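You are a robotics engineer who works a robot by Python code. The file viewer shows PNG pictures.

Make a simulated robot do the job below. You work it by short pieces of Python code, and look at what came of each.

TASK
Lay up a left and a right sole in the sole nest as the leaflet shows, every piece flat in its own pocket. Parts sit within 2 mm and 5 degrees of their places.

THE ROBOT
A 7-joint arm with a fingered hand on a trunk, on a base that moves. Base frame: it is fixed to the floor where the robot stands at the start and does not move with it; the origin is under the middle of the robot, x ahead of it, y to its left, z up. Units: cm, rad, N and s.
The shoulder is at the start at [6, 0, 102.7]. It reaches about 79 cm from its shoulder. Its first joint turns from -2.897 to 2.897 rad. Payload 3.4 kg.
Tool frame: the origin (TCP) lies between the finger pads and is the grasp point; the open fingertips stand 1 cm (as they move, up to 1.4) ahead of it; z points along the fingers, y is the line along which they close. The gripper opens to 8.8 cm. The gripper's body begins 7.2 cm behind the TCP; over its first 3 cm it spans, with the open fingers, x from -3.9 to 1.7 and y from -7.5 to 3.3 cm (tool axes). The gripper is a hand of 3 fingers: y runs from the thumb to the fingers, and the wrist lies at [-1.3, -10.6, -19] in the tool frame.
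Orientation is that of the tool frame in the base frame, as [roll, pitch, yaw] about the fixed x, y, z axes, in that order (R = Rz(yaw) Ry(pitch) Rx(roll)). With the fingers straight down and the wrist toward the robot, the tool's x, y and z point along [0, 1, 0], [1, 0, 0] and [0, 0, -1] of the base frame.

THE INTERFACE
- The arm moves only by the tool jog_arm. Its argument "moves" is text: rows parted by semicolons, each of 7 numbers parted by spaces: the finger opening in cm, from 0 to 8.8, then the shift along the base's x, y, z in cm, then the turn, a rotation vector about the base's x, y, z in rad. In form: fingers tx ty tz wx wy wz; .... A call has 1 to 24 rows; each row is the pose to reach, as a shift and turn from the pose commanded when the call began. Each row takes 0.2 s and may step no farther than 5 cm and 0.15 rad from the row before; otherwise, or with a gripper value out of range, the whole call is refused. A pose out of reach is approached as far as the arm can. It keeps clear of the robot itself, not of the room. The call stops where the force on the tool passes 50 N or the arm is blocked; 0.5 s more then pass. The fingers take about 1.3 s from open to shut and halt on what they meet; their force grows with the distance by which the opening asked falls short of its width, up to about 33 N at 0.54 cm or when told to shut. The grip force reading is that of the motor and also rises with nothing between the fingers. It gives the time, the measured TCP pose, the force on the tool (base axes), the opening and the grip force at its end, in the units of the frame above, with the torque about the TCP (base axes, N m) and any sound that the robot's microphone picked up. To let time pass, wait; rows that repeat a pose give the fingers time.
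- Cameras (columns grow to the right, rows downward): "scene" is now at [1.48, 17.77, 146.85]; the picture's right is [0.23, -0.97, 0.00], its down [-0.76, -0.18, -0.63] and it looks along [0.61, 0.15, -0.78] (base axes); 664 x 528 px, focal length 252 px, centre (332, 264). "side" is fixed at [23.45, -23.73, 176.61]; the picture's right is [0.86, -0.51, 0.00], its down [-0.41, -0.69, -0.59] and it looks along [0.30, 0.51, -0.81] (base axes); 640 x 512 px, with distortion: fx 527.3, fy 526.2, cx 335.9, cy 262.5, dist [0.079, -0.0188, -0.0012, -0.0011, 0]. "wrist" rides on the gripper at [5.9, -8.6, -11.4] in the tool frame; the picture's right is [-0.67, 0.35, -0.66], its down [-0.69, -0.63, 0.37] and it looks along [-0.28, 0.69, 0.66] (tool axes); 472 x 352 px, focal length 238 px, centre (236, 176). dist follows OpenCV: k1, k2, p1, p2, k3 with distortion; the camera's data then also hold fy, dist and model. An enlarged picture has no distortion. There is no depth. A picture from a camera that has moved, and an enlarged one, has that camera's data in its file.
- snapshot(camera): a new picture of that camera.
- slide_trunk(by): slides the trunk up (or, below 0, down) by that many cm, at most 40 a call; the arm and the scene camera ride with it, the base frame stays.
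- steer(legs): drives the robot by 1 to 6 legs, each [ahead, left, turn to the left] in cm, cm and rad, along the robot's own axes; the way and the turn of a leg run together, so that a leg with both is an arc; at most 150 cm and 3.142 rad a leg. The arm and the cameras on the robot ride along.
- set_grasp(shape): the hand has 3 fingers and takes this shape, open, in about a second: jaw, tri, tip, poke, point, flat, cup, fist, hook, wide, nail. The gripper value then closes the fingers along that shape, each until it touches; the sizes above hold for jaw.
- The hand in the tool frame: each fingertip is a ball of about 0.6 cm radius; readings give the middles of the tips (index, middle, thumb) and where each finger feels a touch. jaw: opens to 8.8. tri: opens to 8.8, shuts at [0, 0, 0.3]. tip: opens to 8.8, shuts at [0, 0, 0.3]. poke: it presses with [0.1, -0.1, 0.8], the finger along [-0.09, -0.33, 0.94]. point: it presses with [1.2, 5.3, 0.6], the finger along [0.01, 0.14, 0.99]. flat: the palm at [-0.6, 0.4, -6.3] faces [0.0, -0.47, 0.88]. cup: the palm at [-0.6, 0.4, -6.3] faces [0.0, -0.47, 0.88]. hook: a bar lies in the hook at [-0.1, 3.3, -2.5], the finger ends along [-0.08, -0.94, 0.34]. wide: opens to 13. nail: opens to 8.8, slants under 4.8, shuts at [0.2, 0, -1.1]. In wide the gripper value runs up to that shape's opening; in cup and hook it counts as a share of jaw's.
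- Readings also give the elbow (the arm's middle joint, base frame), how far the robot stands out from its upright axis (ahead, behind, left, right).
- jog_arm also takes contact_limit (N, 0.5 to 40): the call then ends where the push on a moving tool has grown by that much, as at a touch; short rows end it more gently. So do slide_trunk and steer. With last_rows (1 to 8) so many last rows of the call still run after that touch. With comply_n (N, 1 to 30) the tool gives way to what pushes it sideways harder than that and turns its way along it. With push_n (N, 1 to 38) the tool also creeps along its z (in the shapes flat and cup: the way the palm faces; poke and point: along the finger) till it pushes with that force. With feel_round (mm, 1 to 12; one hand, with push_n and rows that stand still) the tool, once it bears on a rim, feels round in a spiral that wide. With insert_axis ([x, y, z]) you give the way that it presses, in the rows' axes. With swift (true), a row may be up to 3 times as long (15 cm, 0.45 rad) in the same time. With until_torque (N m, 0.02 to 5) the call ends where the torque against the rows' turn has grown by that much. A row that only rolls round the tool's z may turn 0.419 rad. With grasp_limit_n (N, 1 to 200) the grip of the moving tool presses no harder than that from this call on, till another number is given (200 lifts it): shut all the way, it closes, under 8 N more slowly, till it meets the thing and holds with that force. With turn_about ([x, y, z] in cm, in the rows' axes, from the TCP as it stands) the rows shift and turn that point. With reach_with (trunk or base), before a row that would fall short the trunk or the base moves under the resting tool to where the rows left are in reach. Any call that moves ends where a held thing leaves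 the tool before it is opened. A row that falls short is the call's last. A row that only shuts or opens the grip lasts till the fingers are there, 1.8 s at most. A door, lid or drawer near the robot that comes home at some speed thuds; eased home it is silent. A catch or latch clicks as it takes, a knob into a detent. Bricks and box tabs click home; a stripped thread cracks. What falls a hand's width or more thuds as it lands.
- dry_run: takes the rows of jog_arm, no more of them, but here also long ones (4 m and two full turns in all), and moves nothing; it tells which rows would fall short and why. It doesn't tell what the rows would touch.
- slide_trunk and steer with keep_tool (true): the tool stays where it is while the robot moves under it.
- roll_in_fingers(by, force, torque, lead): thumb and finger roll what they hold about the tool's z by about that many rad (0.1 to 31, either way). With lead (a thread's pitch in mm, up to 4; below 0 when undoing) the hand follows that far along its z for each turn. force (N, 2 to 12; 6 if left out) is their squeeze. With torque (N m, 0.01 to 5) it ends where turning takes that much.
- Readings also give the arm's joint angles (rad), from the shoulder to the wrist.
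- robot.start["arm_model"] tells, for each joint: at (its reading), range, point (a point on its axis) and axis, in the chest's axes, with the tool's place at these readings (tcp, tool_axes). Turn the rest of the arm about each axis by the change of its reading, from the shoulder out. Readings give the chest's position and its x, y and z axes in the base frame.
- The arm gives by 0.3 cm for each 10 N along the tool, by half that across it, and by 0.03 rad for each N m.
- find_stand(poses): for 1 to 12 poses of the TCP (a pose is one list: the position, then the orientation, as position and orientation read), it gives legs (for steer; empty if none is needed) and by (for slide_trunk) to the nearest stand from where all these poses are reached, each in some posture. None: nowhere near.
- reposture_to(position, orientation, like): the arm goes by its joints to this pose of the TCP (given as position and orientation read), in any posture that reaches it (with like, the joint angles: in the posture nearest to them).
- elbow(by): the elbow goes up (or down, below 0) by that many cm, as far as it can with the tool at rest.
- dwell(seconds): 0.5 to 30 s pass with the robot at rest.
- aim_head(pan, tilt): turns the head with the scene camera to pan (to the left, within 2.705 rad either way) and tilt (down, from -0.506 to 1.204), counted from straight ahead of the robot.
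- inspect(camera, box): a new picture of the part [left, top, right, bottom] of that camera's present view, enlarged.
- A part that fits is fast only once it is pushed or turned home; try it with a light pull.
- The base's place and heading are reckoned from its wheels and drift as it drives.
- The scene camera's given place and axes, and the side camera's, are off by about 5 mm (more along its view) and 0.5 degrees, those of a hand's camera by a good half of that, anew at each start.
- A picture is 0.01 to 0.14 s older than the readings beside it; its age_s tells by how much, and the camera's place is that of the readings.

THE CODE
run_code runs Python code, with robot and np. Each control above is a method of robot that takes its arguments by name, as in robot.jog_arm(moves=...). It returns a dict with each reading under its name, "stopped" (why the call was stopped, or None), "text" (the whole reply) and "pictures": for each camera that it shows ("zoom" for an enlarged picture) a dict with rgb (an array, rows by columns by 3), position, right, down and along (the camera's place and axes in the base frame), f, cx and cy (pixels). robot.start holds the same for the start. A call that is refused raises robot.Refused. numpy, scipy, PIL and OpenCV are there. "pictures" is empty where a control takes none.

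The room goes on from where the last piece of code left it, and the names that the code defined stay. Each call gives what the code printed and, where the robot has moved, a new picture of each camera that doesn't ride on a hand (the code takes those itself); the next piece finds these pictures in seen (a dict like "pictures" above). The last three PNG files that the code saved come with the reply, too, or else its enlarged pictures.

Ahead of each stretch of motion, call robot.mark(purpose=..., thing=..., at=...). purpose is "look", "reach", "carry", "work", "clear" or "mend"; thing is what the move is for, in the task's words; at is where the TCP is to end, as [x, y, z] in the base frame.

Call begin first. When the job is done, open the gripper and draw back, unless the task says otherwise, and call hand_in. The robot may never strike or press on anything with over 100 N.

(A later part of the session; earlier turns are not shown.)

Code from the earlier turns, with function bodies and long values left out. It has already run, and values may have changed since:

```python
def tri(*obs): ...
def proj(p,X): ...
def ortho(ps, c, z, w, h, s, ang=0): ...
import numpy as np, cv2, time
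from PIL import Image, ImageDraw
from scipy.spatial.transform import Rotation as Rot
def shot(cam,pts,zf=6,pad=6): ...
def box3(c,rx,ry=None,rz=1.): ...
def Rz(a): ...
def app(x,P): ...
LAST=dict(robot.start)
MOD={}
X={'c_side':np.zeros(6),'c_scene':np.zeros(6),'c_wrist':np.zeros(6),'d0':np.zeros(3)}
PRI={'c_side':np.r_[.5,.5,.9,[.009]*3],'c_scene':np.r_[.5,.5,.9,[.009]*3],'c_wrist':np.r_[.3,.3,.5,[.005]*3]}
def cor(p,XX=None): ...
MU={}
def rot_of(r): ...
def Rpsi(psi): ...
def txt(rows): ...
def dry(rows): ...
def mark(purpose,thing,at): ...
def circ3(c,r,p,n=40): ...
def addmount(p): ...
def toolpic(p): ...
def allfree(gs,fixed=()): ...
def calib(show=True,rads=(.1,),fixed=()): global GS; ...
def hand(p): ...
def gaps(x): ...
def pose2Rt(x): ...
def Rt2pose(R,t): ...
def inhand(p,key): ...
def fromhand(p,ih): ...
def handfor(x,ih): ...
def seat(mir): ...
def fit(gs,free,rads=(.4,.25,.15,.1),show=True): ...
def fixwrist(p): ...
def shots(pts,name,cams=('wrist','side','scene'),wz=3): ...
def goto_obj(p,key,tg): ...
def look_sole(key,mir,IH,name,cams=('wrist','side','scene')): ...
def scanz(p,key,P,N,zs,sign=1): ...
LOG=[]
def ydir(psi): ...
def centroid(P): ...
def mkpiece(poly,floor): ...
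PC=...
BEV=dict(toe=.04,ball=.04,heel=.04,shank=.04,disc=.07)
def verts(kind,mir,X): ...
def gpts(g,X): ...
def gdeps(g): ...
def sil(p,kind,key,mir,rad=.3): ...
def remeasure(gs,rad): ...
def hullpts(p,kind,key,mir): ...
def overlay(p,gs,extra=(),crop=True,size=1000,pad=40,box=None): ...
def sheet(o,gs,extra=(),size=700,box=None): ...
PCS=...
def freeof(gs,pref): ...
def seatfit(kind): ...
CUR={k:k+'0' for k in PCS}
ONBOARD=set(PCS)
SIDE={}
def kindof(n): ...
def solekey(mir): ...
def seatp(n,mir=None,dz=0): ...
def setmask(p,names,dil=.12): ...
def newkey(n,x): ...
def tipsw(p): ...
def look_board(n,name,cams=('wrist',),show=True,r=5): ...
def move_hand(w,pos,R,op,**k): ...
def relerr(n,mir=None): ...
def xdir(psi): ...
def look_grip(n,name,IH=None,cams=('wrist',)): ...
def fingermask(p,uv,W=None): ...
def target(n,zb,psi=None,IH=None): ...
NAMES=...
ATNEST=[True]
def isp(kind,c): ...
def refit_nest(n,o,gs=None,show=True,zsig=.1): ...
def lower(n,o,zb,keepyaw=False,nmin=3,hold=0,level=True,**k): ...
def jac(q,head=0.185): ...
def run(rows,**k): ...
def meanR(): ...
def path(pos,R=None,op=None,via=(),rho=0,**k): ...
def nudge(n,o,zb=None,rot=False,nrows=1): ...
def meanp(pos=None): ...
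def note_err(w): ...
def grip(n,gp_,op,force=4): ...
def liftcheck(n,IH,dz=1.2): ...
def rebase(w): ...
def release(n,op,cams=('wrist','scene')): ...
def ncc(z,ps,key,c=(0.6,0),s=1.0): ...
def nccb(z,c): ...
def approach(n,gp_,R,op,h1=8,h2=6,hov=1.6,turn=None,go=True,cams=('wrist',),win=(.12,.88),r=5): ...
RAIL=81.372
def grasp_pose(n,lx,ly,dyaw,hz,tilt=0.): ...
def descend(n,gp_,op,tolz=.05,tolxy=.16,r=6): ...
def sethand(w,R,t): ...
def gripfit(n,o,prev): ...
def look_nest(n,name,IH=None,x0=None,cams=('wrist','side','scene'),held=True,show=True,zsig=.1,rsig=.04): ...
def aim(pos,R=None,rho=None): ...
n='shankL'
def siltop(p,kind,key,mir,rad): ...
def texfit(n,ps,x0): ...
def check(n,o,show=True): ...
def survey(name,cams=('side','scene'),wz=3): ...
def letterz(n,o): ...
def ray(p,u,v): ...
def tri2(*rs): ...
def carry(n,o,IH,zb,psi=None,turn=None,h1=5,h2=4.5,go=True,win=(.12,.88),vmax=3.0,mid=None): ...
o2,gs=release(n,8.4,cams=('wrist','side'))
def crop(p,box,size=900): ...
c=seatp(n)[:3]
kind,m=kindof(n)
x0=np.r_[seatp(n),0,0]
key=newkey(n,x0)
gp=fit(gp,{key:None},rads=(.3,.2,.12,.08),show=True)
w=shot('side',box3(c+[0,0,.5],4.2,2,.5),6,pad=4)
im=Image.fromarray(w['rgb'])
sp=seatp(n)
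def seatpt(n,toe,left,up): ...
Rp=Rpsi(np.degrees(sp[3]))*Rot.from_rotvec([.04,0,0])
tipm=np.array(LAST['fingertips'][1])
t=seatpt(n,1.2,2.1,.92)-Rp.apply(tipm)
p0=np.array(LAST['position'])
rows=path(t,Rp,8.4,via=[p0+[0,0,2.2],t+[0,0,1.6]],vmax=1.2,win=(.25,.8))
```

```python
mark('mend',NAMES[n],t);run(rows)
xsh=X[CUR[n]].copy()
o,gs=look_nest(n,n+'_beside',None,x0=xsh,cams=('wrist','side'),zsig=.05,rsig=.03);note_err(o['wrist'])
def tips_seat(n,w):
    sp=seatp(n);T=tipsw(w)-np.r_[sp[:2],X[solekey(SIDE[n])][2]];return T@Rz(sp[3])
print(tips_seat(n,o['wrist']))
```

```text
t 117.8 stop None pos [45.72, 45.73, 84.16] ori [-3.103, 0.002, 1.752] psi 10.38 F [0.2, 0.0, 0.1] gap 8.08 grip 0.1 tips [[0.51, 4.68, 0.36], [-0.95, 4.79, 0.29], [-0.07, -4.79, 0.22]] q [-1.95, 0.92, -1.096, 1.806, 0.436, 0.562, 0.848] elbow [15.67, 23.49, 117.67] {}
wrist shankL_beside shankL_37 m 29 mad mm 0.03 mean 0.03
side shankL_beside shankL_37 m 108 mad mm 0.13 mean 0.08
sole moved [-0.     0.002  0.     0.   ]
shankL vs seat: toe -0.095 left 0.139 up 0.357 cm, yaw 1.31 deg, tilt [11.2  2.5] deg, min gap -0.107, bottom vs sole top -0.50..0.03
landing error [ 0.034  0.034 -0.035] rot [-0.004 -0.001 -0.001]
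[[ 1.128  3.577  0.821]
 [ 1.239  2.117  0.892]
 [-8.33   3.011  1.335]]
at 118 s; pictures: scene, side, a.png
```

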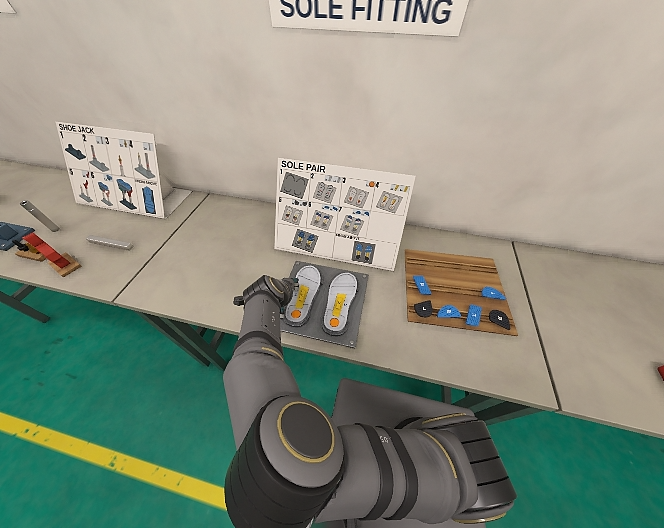

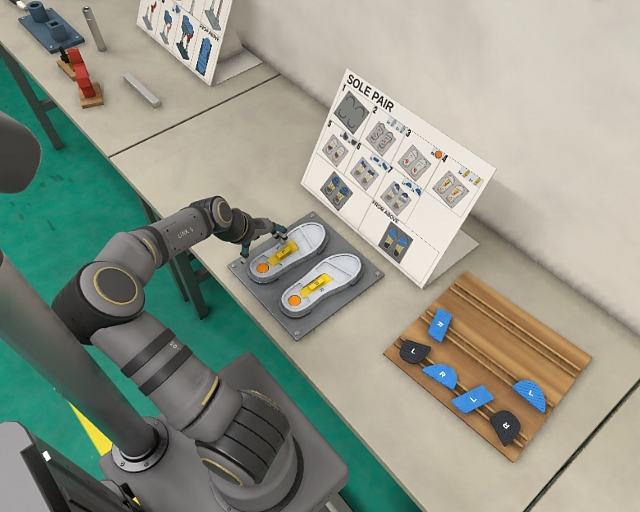

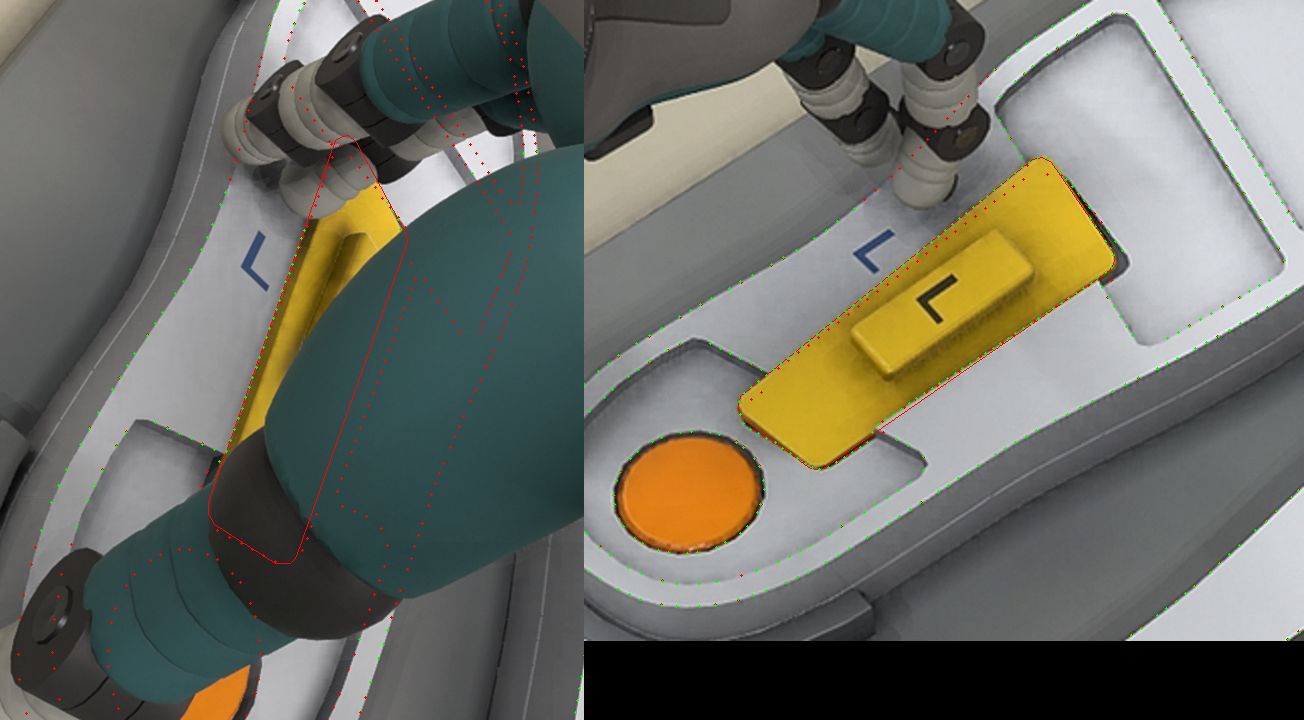

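```python
R_,t_=hand(o['wrist']);t=t_+Rz(sp[3])@np.array([0,-1.35,0.0])
d,_=aim(t);mark('mend',NAMES[n],t)
r=run([[8.4,*(d*f),0,0,0] for f in(.2,.4,.6,.8,1)],contact_limit=5)
print(r['text'][:300])
o,gs=look_nest(n,n+'_pushed',None,x0=np.r_[seatp(n),0,0],cams=('wrist','side'),zsig=.1,rsig=.05)
if r['stopped']: rebase(o['wrist'])
else: note_err(o['wrist'])
print(tips_seat(n,o['wrist']))
```

```text
t 119.6 stop None pos [45.81, 44.35, 84.29] ori [-3.101, 0.002, 1.752] psi 10.38 F [0.2, -0.1, 0.7] gap 8.08 grip 0.1 tips [[0.51, 4.68, 0.36], [-0.95, 4.79, 0.29], [-0.07, -4.79, 0.22]] q [-1.93, 0.838, -1.047, 1.868, 0.302, 0.51, 0.927] elbow [16.75, 22.32, 118.56] {}
time_s: 119.6
position: [45.81, 44.35, 84.29]
orientation: [-3.101, 0.002, 1.752]
force: [0.2, -0.1, 0.7]
ft_torque: [0.01, 0.01, -0.02]
finger_gap: 8.08
grasp_force: 0.1
shape: jaw
fingertips: [[0.51, 4.68, 0.36], [-0.95, 4.79, 0.29], [-0.07, -4.79, 0.22]]
joint angles: [-1.93, 0.838, -1.047, 1.868
wrist shankL_pushed shankL_38 m 28 mad mm 0.09 mean 0.02
side shankL_pushed shankL_38 m 68 mad mm 0.12 mean 0.07
sole moved [-0.001  0.     0.    -0.   ]
shankL vs seat: toe -0.028 left 0.014 up 0.073 cm, yaw 0.51 deg, tilt [-1.6  0.8] deg, min gap 0.035, bottom vs sole top -0.64..-0.44
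landing error [-0.071  0.023  0.059] rot [-0.002  0.001 -0.001]
[[ 1.043  2.252  0.89 ]
 [ 1.154  0.792  0.959]
 [-8.414  1.684  1.417]]
at 120 s; pictures: scene, side, a.png
```

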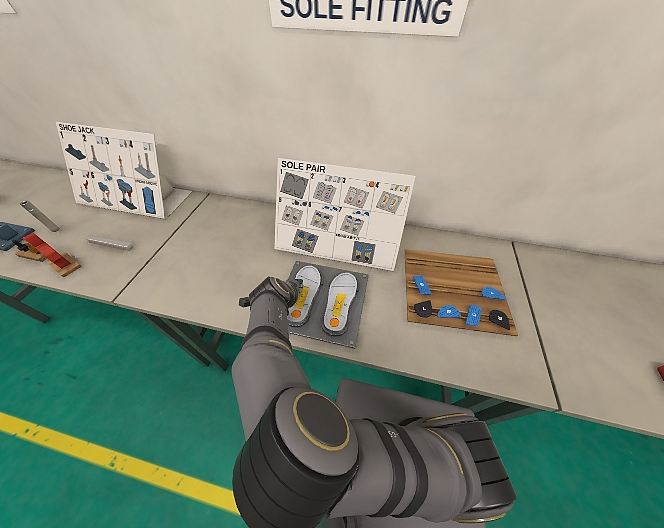

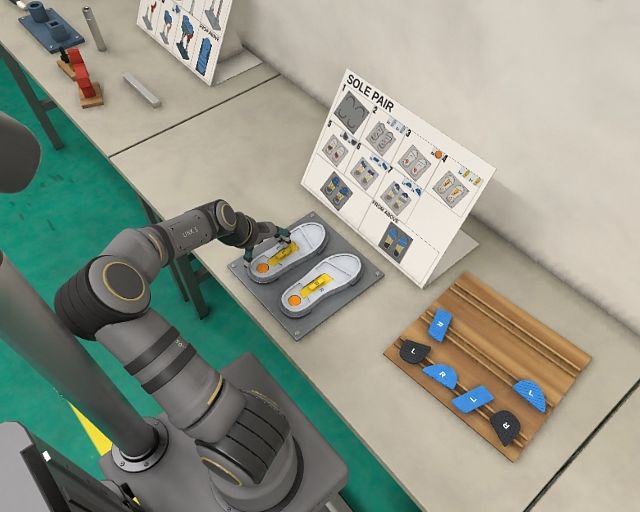

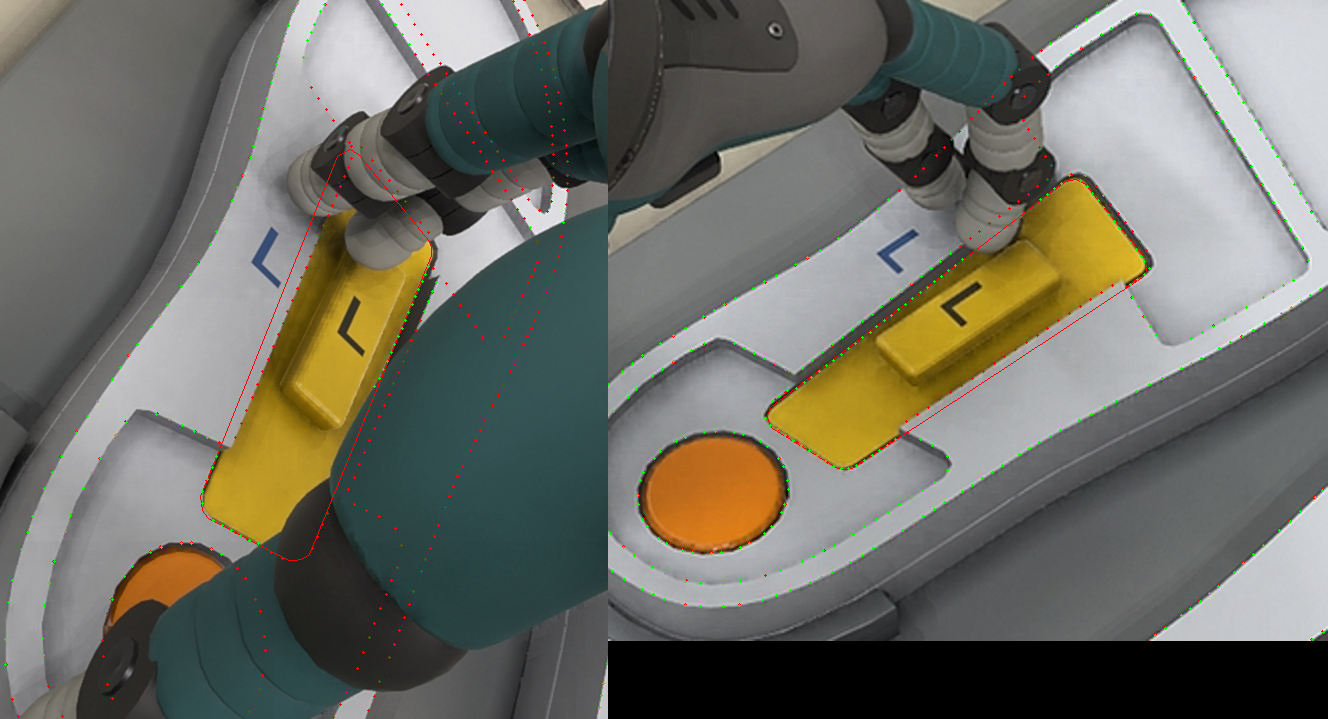

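```python
res=letterz(n,o)
import matplotlib
matplotlib.use('Agg')
```

```text
wrist q 0.99 offset [-0.04   0.031  0.   ] yaw -0.08
   side q 0.99 offset [-0.029  0.016  0.   ] yaw -0.09
shankL middle vs seat (toe,left,up) [-0.032  0.024 -0.012] [0.003, 0.003]
Traceback (most recent call last):
  File "code99", line 2, in <module>
    import matplotlib
ModuleNotFoundError: No module named 'matplotlib'
at 120 s; pictures: none, as the robot has not moved
```

```python
for k in ('heel','ball','toe'):
    print(k,np.round(PC[k]['poly'],2).tolist())
print(PCS)
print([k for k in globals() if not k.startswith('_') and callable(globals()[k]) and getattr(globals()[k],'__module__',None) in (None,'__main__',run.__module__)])
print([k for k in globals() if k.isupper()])
```

```text
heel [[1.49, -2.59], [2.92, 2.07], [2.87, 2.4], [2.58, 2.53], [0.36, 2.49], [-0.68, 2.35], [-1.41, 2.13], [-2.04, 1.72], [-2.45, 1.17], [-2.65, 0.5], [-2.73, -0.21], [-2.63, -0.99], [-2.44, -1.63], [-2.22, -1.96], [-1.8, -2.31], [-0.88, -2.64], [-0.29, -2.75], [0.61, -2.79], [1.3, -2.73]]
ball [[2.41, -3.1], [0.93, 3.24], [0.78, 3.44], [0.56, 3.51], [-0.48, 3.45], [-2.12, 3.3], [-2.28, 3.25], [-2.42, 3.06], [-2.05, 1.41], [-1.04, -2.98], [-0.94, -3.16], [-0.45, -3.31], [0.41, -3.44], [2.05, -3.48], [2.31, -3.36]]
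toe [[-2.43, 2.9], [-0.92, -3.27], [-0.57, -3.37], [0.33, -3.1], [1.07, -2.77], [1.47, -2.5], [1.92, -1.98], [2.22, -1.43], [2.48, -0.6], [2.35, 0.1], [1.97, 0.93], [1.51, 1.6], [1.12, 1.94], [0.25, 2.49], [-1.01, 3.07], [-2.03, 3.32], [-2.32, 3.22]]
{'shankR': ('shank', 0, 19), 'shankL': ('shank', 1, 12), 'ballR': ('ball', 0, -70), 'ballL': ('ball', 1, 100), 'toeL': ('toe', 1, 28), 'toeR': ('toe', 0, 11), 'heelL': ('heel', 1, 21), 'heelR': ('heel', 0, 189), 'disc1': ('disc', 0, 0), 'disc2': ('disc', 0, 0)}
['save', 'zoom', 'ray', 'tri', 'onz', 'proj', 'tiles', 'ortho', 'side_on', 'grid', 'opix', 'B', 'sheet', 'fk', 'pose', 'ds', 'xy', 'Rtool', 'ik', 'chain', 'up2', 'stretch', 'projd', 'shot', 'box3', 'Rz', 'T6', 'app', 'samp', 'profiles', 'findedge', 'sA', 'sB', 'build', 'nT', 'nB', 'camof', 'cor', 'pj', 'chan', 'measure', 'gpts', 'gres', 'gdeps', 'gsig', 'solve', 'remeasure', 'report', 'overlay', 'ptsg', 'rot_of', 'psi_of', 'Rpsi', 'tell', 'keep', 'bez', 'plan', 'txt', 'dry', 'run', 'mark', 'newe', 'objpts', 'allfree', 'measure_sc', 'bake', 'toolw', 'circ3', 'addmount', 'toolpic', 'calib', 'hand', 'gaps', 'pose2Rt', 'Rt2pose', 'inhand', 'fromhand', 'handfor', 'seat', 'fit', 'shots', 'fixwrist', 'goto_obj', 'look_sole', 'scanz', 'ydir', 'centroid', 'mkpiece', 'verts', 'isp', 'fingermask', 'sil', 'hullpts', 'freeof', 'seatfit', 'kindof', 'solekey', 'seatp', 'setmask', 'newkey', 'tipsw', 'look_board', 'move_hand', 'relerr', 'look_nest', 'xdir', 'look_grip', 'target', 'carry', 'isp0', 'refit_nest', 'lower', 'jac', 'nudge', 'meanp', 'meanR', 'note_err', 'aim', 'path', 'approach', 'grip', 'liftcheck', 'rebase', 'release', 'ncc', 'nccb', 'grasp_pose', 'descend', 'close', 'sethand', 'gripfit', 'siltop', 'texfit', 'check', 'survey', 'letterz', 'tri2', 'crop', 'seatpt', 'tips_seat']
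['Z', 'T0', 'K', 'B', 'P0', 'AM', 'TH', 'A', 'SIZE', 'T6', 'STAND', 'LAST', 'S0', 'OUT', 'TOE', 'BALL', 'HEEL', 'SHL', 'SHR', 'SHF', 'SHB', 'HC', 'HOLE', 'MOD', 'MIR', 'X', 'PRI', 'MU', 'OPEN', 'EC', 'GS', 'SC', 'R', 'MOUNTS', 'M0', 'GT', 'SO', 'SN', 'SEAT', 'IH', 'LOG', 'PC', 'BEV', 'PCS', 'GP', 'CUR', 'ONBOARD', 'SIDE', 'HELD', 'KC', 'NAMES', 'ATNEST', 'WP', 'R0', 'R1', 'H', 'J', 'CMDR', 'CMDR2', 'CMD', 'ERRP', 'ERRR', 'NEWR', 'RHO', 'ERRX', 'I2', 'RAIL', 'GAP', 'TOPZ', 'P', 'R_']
at 120 s; pictures: none, as the robot has not moved
```

```python
seenrows=set()
for b,rows_,a,k in LOG:
    key=(round(a['finger_gap'],1),a.get('shape'))
    if key not in seenrows:
        seenrows.add(key);print(rows_[-1][0],a['finger_gap'],a.get('shape'),a['fingertips'],'touch' in a and any(t is not None for t in a['touch']))
print(BEV,{k:CUR[k] for k in CUR})
for k in ('heel','ball','toe'):
    print(k,{a:(np.shape(b)) for a,b in MOD[k].items()} if isinstance(MOD[k],dict) else type(MOD[k]))
print([k for k in X if not k[-1].isdigit() or k.endswith('0') and '_' not in k and not k.startswith('e')][:60])
```

```text
0.0 5.5 jaw [[0.57, 3.44, 0.29], [-0.92, 3.58, 0.34], [0.02, -3.41, 0.31]] True
7.8 7.93 jaw [[0.48, 4.54, 0.27], [-0.89, 4.55, 0.34], [-0.04, -4.64, 0.22]] False
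8.8 8.22 jaw [[0.48, 4.53, 0.31], [-0.92, 4.88, 0.28], [0.04, -4.94, 0.12]] False
8.0 7.97 jaw [[0.48, 4.53, 0.31], [-0.9, 4.56, 0.29], [0.0, -4.67, 0.27]] False
0 5.81 jaw [[0.47, 3.42, 0.41], [-0.84, 3.51, 0.29], [0.03, -3.6, 0.36]] True
0.0 5.6 jaw [[0.5, 3.36, 0.32], [-0.84, 3.51, 0.29], [0.03, -3.6, 0.36]] True
6.5 6.29 jaw [[0.5, 3.97, 0.31], [-0.85, 3.91, 0.26], [-0.03, -3.91, 0.23]] False
3.9 4.01 jaw [[0.55, 2.41, 0.25], [-0.9, 2.59, 0.31], [-0.02, -2.55, 0.2]] False
3.5 3.6 jaw [[0.5, 2.39, 0.33], [-0.9, 2.46, 0.28], [0.01, -2.4, 0.19]] False
0 2.1 jaw [[0.43, 1.7, 0.44], [-0.78, 1.79, 0.34], [0.06, -1.71, 0.27]] True
0.0 2.18 jaw [[0.45, 1.71, 0.28], [-0.78, 1.79, 0.34], [-0.01, -1.63, 0.2]] True
3.0 2.96 jaw [[0.49, 2.06, 0.3], [-0.91, 2.0, 0.31], [-0.03, -2.06, 0.18]] True
3.7 3.7 jaw [[0.55, 2.45, 0.28], [-0.99, 2.53, 0.27], [-0.04, -2.48, 0.25]] False
0 2.04 jaw [[0.51, 1.47, 0.44], [-1.02, 1.53, 0.3], [-0.02, -1.76, 0.2]] True
0.0 0.61 jaw [[0.5, 0.89, 0.4], [-0.89, 0.88, 0.38], [0.0, -1.17, 0.34]] False
3.6 3.39 jaw [[0.51, 2.4, 0.44], [-1.03, 2.4, 0.45], [-0.02, -2.32, 0.36]] False
0.0 1.84 jaw [[0.45, 1.56, 0.42], [-1.03, 1.67, 0.27], [-0.08, -1.76, 0.32]] True
3.0 3.21 jaw [[0.5, 2.2, 0.3], [-1.0, 2.09, 0.34], [0.08, -2.32, 0.17]] True
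8.8 8.3 jaw [[0.52, 4.88, 0.16], [-0.91, 5.03, 0.28], [-0.03, -4.99, 0.12]] False
0 7.47 jaw [[0.54, 4.51, 0.45], [-0.93, 4.55, 0.42], [-0.02, -4.07, 0.29]] True
0.0 7.26 jaw [[0.53, 4.39, 0.46], [-0.91, 4.5, 0.24], [-0.06, -4.23, 0.2]] True
0.0 6.91 jaw [[0.49, 4.18, 0.42], [-0.91, 4.27, 0.27], [0.11, -3.8, 0.24]] True
0.0 6.84 jaw [[0.49, 4.18, 0.42], [-0.91, 4.27, 0.27], [0.11, -3.8, 0.24]] True
8.8 8.7 jaw [[0.51, 4.58, 0.33], [-0.89, 4.94, 0.3], [-0.03, -4.97, 0.07]] False
0.0 7.59 jaw [[0.59, 4.43, 0.42], [-1.02, 4.2, 0.41], [-0.03, -4.32, 0.22]] True
0.0 7.71 jaw [[0.5, 4.36, 0.41], [-0.94, 4.21, 0.39], [-0.03, -4.32, 0.22]] True
8.4 8.08 jaw [[0.51, 4.68, 0.36], [-0.95, 4.79, 0.29], [-0.07, -4.79, 0.22]] False
{'toe': 0.04, 'ball': 0.04, 'heel': 0.04, 'shank': 0.04, 'disc': 0.07} {'shankR': 'shankR_27', 'shankL': 'shankL_38', 'ballR': 'ballR0', 'ballL': 'ballL0', 'toeL': 'toeL0', 'toeR': 'toeR0', 'heelL': 'heelL0', 'heelR': 'heelR0', 'disc1': 'disc1_9', 'disc2': 'disc2_15'}
Traceback (most recent call last):
  File "code101", line 8, in <module>
    print(k,{a:(np.shape(b)) for a,b in MOD[k].items()} if isinstance(MOD[k],dict) else type(MOD[k]))
                                                                      ~~~^^^
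KeyError: 'heel'
at 120 s; pictures: none, as the robot has not moved
```

```python
from PIL import ImageDraw
BU=np.radians(15.5)
def polyw(n,x=None):
    kind,m=kindof(n);P=PC[kind]['poly'].copy()
    if m: P=P*[1,-1]
    x=X[CUR[n]] if x is None else x
    return app(np.r_[x[:4],0,0],np.c_[P,np.zeros(len(P))])[:,:2]
def tipxy(gp_,R,op):
    h=op/2+.6
    return np.array([gp_+R.apply(v) for v in([.5,h,.32],[-.9,h,.3],[0,-h,.22])])
def closed(n,gp_,R,op,x=None):
    from scipy.spatial import ConvexHull
    P=polyw(n,x);T=tipxy(gp_,R,op);y=R.apply([0,1,0])[:2];out=[];nrm=[]
    def dist(q):
        a=P;b=np.roll(P,-1,0);t=np.clip(((q-a)*(b-a)).sum(1)/((b-a)**2).sum(1),0,1);c=a+t[:,None]*(b-a);d=np.linalg.norm(c-q,axis=1);i=d.argmin();return d[i],c[i]
    for q,s in zip(T,(-1,-1,1)):
        for tr in np.arange(0,3,.01):
            d,c=dist(q[:2]+s*tr*y)
            if d<.575: break
        q2=q[:2]+s*tr*y;nn=(q2-c)/d;out.append(q2);nrm.append((round(tr,2),round(float(np.degrees(np.arcsin(np.cross(np.r_[-s*y,0],np.r_[nn,0])[2]))))))
    return T[:,:2],np.array(out),nrm
def planview(n,gp_,R,op,pic,z=None,s=70,w=12,x=None,ang=None):
    c=(X[CUR[n]] if x is None else x)[:3];ang=BU if ang is None else ang;z=RAIL if z is None else z
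    im=Image.fromarray(ortho(cor(pic) if 'e' in pic or pic.get('cam')=='side' else pic,c,z,w,w,s,ang));d=ImageDraw.Draw(im)
    up=np.array([np.cos(ang),np.sin(ang)]);rt=np.array([np.sin(ang),-np.cos(ang)])
    px=lambda q:(w*s/2+s*float((q-c[:2])@rt),w*s/2-s*float((q-c[:2])@up))
    for k in (ONBOARD|{n} if x is None else [n]):
        P=polyw(k,x if k==n else None);d.line([px(q) for q in np.r_[P,P[:1]]],fill=(255,0,0),width=1)
    T,C,nrm=closed(n,gp_,R,op,x)
    for Q,col in((T,(0,255,255)),(C,(0,255,0))):
        for q in Q:
            u,v=px(q);r=.575*s;d.ellipse([u-r,v-r,u+r,v+r],outline=col)
    u,v=px(c[:2]);d.ellipse([u-3,v-3,u+3,v+3],fill=(255,255,0));d.line([px(q) for q in np.r_[C,C[:1]]],fill=(0,255,0))
    if x is None:
        for sr in(-1.125,-.675,.675,1.125):
            for u0 in(0,w*s-25): d.line([(u0,w*s/2-s*sr),(u0+25,w*s/2-s*sr)],fill=(255,0,255))
    print(n,'travel, normal off (deg)',nrm,'s of closed tips',np.round((C-c[:2])@up,2))
    return im
ob=shots(box3([64,2,81.4],9,15),'board',('side',))
ims=[]
for nn,lx,ly,dy in(('heelL',.52,.13,-87),('heelR',.33,-.13,92)):
    g,R=grasp_pose(nn,lx,ly,dy,.70,tilt=-.012)
    p=shot('side',box3(X[CUR[nn]][:3],6.5),6,pad=6);ims.append(planview(nn,g,R,6.1,p,s=60))
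Image.fromarray(np.hstack([np.array(i) for i in ims])).save('a.png')
```

```text
heelL travel, normal off (deg) [(np.float64(0.42), -4), (np.float64(0.58), -11), (np.float64(0.42), 0)] s of closed tips [ 1.57  0.17 -0.08]
heelR travel, normal off (deg) [(np.float64(0.52), 6), (np.float64(0.48), -1), (np.float64(0.42), -5)] s of closed tips [-0.2 -1.6  0.1]
at 120 s; pictures: a.png
```

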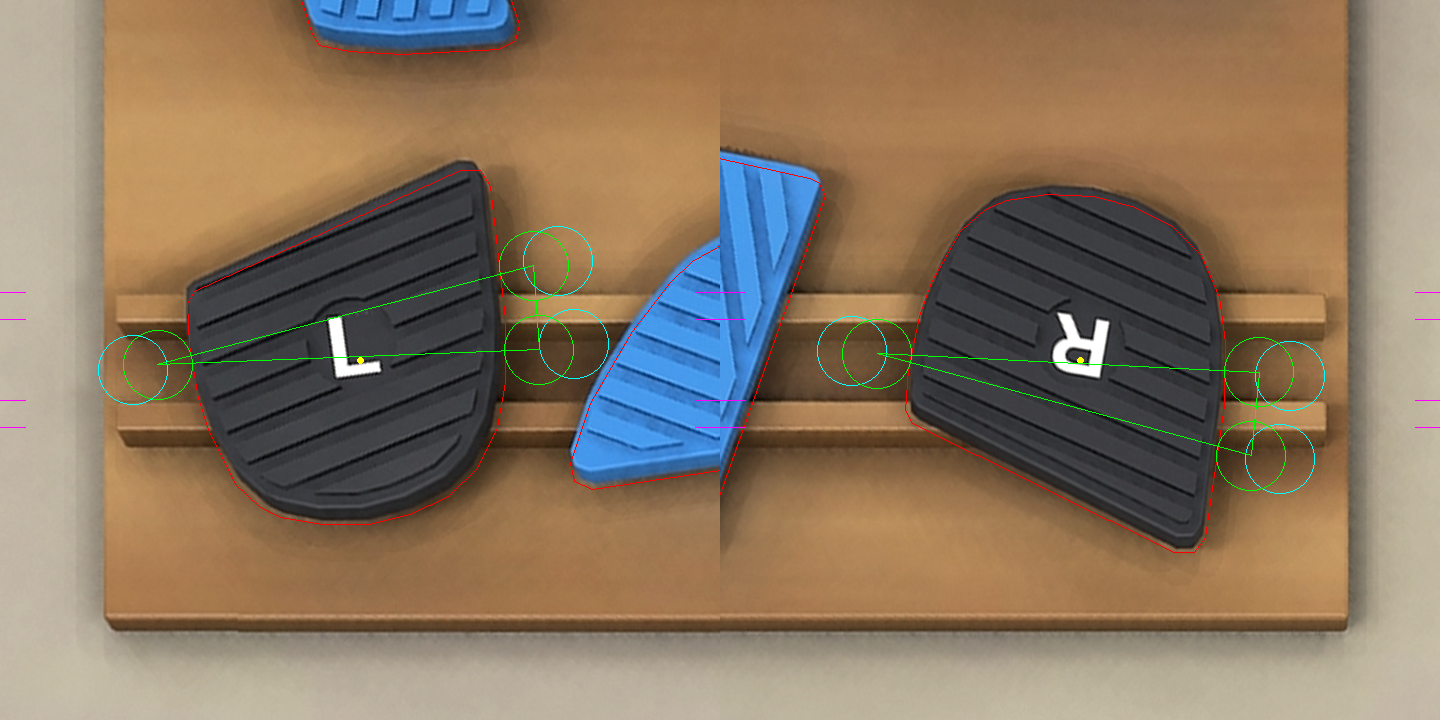

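```python
ims=[];GPL={}
for nn,lx,ly,dy,op in(('heelL',.33,.05,107.5,6.4),('heelR',-.25,-.12,-87.5,6.1)):
    g,R=grasp_pose(nn,lx,ly,dy,.70,tilt=-.012);GPL[nn]=(g,R,op);print(g,np.degrees(X[CUR[nn]][3])+dy)
    p=shot('side',box3(X[CUR[nn]][:3],6.5),6,pad=6);ims.append(planview(nn,g,R,op,p,s=60))
Image.fromarray(np.hstack([np.array(i) for i in ims])).save('a.png')
def drychain(wps):
    """wps: (pos, psi) with psi continuous"""
    p0=np.array(LAST['position']);y=rot_of(LAST).apply([0,1,0]);ps0=np.degrees(np.arctan2(y[1],y[0]));rows=[];pp=p0;pa=ps0
    for pos,ps in wps:
        k=max(1,int(np.ceil(abs(ps-pa)/70)))
        for i in range(1,k+1):
            q=pp+(np.array(pos)-pp)*i/k;a=pa+(ps-pa)*i/k
            rows.append([6,*(q-p0),*(Rpsi(a)*rot_of(LAST).inv()).as_rotvec()])
        pp=np.array(pos,float);pa=ps
    r=robot.dry_run(moves=txt([list(np.round(r,4)) for r in rows]));print(len(rows),r['text'])
hl=GPL['heelL'][0];hr=GPL['heelR'][0];SIDE_=dict(SIDE)
sl=app(np.r_[X['soleL'][:4],0,0],[-6.7,-.3,.8]);sr=app(np.r_[X['soleR'][:4],0,0],[-6.7,.3,.8])
drychain([(np.array(LAST['position'])+[0,0,4],10),(hl+[0,0,4],130),(hl,130),(hl+[0,0,4],130),(sl+[0,0,4],118),(sl,118),(sl+[0,0,4],118),(hr+[0,0,4],99),(hr,99),(hr+[0,0,4],99),(sr+[0,0,4],-76),(sr,-76)])
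print(LAST['text'])
```

```text
[61.196  9.498 82.072] 130.38505506137645
heelL travel, normal off (deg) [(np.float64(0.4), 3), (np.float64(0.63), -15), (np.float64(0.52), -19)] s of closed tips [-1.56 -0.2   1.7 ]
[ 66.754 -10.746  82.072] 98.78432613035409
heelR travel, normal off (deg) [(np.float64(0.4), -5), (np.float64(0.61), -16), (np.float64(0.56), 5)] s of closed tips [ 0.15  1.52 -0.1 ]
15 would fall short: row 13, 14, 15 (row 13: joint 4 at its end (1 is at the shoulder); short by 9.6 cm and 0.611 rad; another posture of the arm reaches the last pose; with reach_with the robot looks for a place from which the rows are in reach)
fingertips at the last pose, as now bent (base frame): [[48.3, 27.2, 83.3], [47.0, 26.7, 83.3], [45.4, 36.3, 83.4]]
time_s: 119.6
position: [45.81, 44.35, 84.29]
orientation: [-3.101, 0.002, 1.752]
force: [0.2, -0.1, 0.7]
ft_torque: [0.01, 0.01, -0.02]
finger_gap: 8.08
grasp_force: 0.1
shape: jaw
fingertips: [[0.51, 4.68, 0.36], [-0.95, 4.79, 0.29], [-0.07, -4.79, 0.22]]
joint angles: [-1.93, 0.838, -1.047, 1.868, 0.302, 0.51, 0.927]
elbow: [16.75, 22.32, 118.56]
joints allow a turn about the tool's z of: [1.92, -0.698]
trunk travel left (down, up): [-50.1, 8.9]
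robot x, y, heading: [19.02, 2.77, 0.181]
stands out: [40.6, 28.0, 44.3, 27.8]
chest position: [18.88, 2.45, 102.71]
chest axes: [[0.9831, 0.1832, 0.0008], [-0.1832, 0.9831, -0.0013], [-0.001, 0.0011, 1.0]]
head pan, tilt: [0.236, 0.894]
at 120 s; pictures: scene, side, a.png
```

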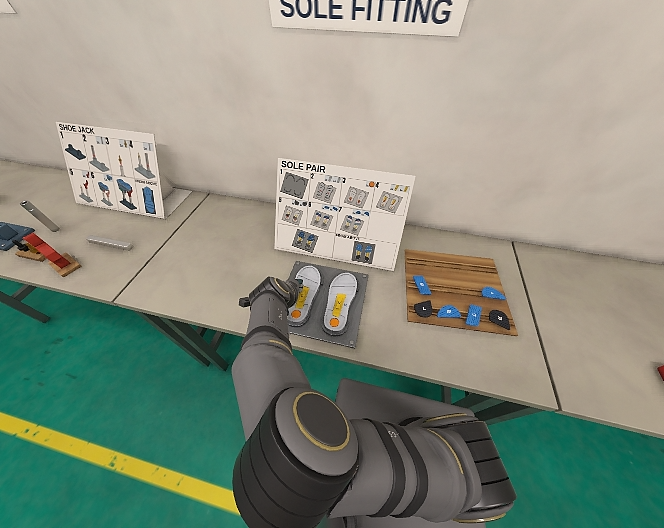

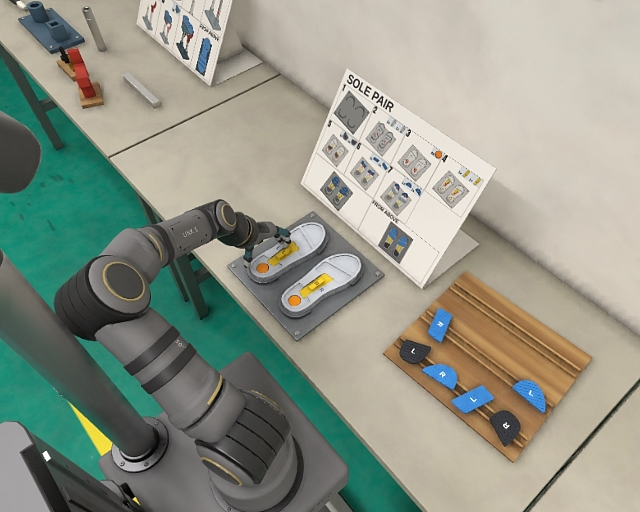

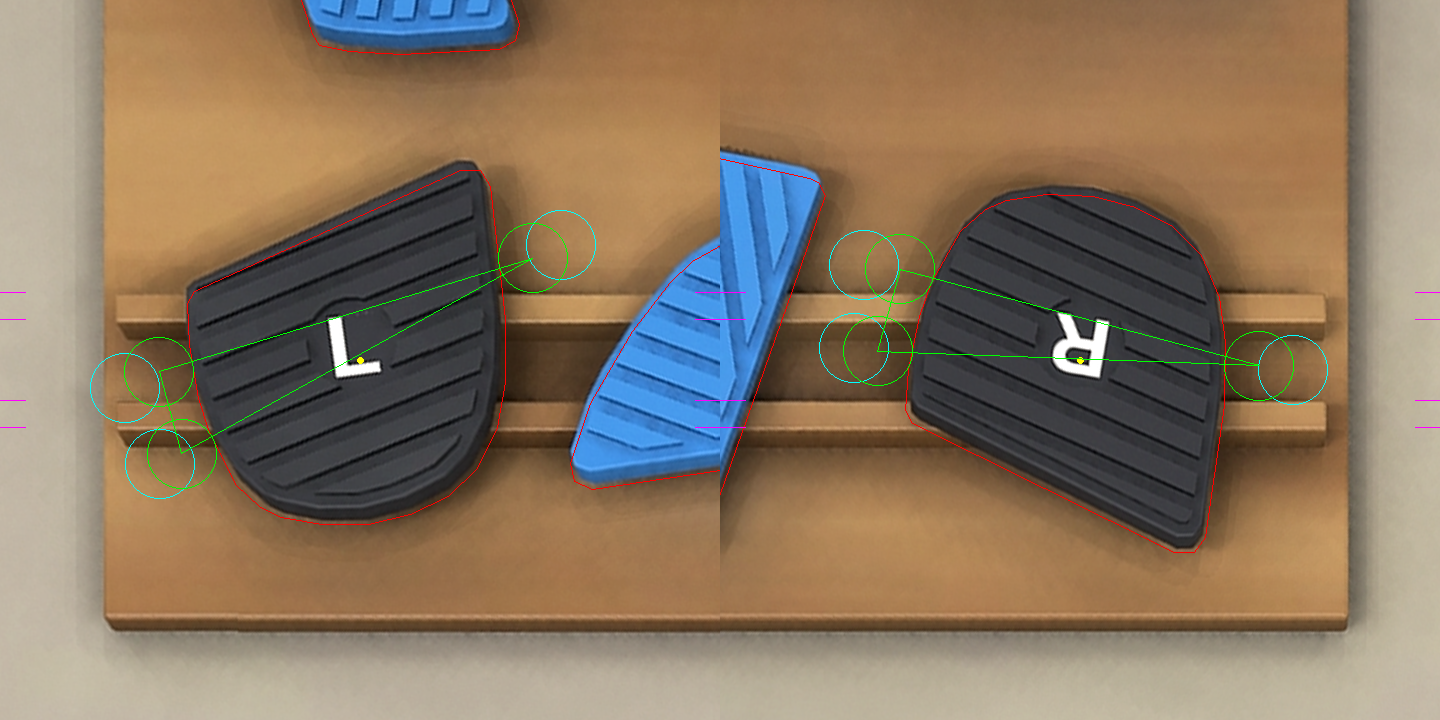

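```python
def patch(p,W,r=1.3,size=640):
    q=cor(p);uv=proj(q,np.array([W]))[0];dist=np.linalg.norm(np.array(q['position'])-W);h=r*q['f']/dist*1.1
    M=np.array([[size/(2*h),0,size/2-(uv[0]-.5)*size/(2*h)-.5],[0,size/(2*h),size/2-(uv[1]-.5)*size/(2*h)-.5]])
    im=cv2.warpAffine(p['rgb'],M,(size,size),flags=cv2.INTER_CUBIC)
    back=lambda u,v:(uv[0]+(u-size/2)*2*h/size,uv[1]+(v-size/2)*2*h/size)
    fw=lambda P:(proj(q,np.atleast_2d(P))-uv)*size/(2*h)+size/2
    return im,back,fw,size/(2*h)*q['f']/np.dot(W-np.array(q['position']),q['along'])
Rh,th=hand(o2['wrist']);Wt=th+Rh.apply([-0.07,-4.79,0.22]);Wm=th+Rh.apply([-0.95,4.79,0.29])
pp=[];ims=[]
for p,W in((o2['wrist'],Wt),(o2['side'],Wt),(o2['side'],Wm)):
    im,back,fw,sc_=patch(p,W);pp.append((back,fw));im=Image.fromarray(im);d=ImageDraw.Draw(im);r=.575*sc_
    d.ellipse([320-r,320-r,320+r,320+r],outline=(255,0,0))
    for v,col in(([.5,0,0],(255,0,0)),([0,.5,0],(0,255,0)),([0,0,.5],(0,0,255))):
        d.line([(320,320),tuple(fw(W+Rh.apply(v))[0])],fill=col,width=2)
    ims.append(np.array(im))
Image.fromarray(np.hstack(ims)).save('a.png')
```

```text
at 120 s; pictures: a.png
```

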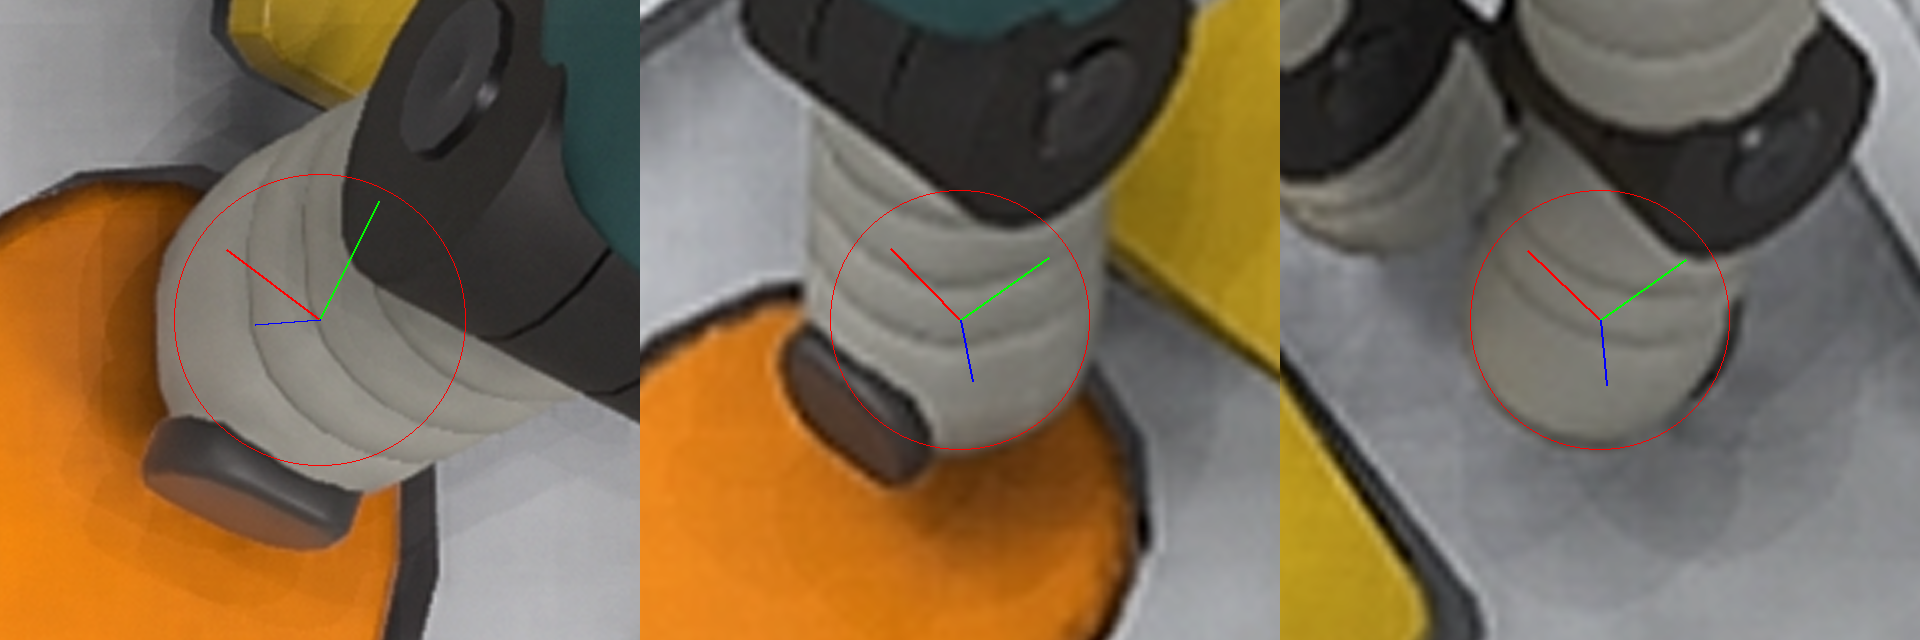

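```python
for a,b in(((240,505),(848-640,422)),((150,470),(785-640,385)),((325,545),(892-640,488)),((175,455),(790-640,350)),((340,530),(910-640,445))):
    W,r=tri((cor(o2['wrist']),*pp[0][0](*a)),(cor(o2['side']),*pp[1][0](*b)));print(Rh.inv().apply(W-Wt),r)
# ball centres
W,r=tri((cor(o2['wrist']),*pp[0][0](318,335)),(cor(o2['side']),*pp[1][0](955-640,318)));print('ball',Rh.inv().apply(W-Wt),r)
ims=[]
for p,W in((o['side'],hand(o['wrist'])[1]+hand(o['wrist'])[0].apply([-.2,4.75,0])),(o['wrist'],hand(o['wrist'])[1]+hand(o['wrist'])[0].apply([-.2,4.75,0]))):
    ims.append(patch(p,W,2.2,800)[0])
Image.fromarray(np.hstack(ims)).save('a.png')
```

```text
[-0.074 -0.69   0.048] [0.003, 0.003]
[ 0.303 -0.759  0.108] [0.005, 0.005]
[-0.471 -0.691  0.05 ] [0.063, 0.063]
[ 0.325 -0.702 -0.075] [0.009, 0.009]
[-0.436 -0.598 -0.092] [0.006, 0.006]
ball [-0.004 -0.047 -0.039] [0.014, 0.014]
at 120 s; pictures: a.png
```

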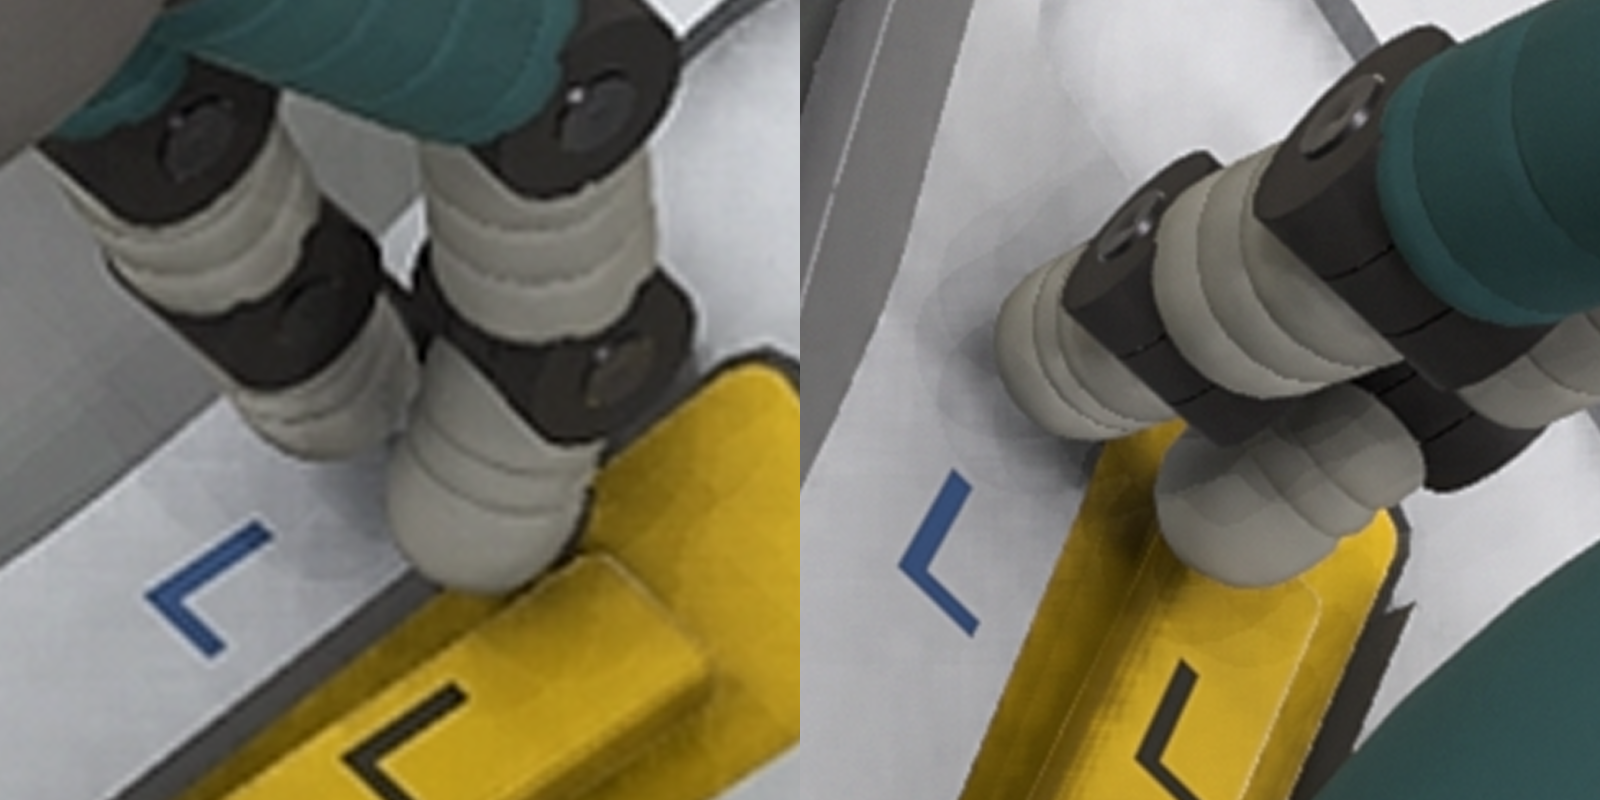

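```python
n='heelL';ATNEST[0]=False
u=np.array([np.cos(np.radians(17)),np.sin(np.radians(17))]);v=np.array([-u[1],u[0]])
l=-.25*u+.2*v;GSP=(l[0],l[1],17,.70,-.01);op=5.9
gp_,Rg=grasp_pose(n,*GSP)
p=shot('side',box3(X[CUR[n]][:3],6.5),6,pad=6);planview(n,gp_,Rg,op,p,s=60).save('b.png')
o,gs=approach(n,gp_,Rg,op,h1=6,h2=6,hov=1.5)
```

```text
heelL travel, normal off (deg) [(np.float64(0.55), 0), (np.float64(0.55), 0), (np.float64(0.54), 0)] s of closed tips [ 2.22  2.8  -3.05]
14 rows
every row is in reach
fingertips at the last pose, as now bent (base frame): [[63.9, 12.8, 83.3], [64.8, 11.8, 83.3], [56.9, 6.2, 83.3]]
t 124.5 stop None pos [60.62, 9.54, 83.59] ori [3.133, -0.004, 2.266] psi 39.83 F [0.1, -0.1, 0.7] gap 6.06 grip 0.0 tips [[0.5, 3.48, 0.46], [-0.95, 3.67, 0.26], [0.01, -3.56, 0.36]] q [-1.639, -0.831, -1.796, 2.358, -1.318, 0.288, 0.284] elbow [32.86, -15.06, 119.55] {}
wrist heelL_hover toeR0  65 mad mm 0.05 mean -0.04
wrist heelL_hover heelL0 m 55 mad mm 0.04 mean -0.01
e93 [ 0.02  -0.054 -0.035 -0.001  0.     0.001] [0.011 0.007 0.016 0.001 0.001 0.001]
hand [60.7    9.292 83.622] reading-hand [-0.08   0.248 -0.032] tips z above piece bottom [1.814 2.011 1.856]
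landing error [ 0.108 -0.024  0.05 ] rot [ 0.001  0.004 -0.002]
at 124 s; pictures: scene, side, b.png, a.png
```

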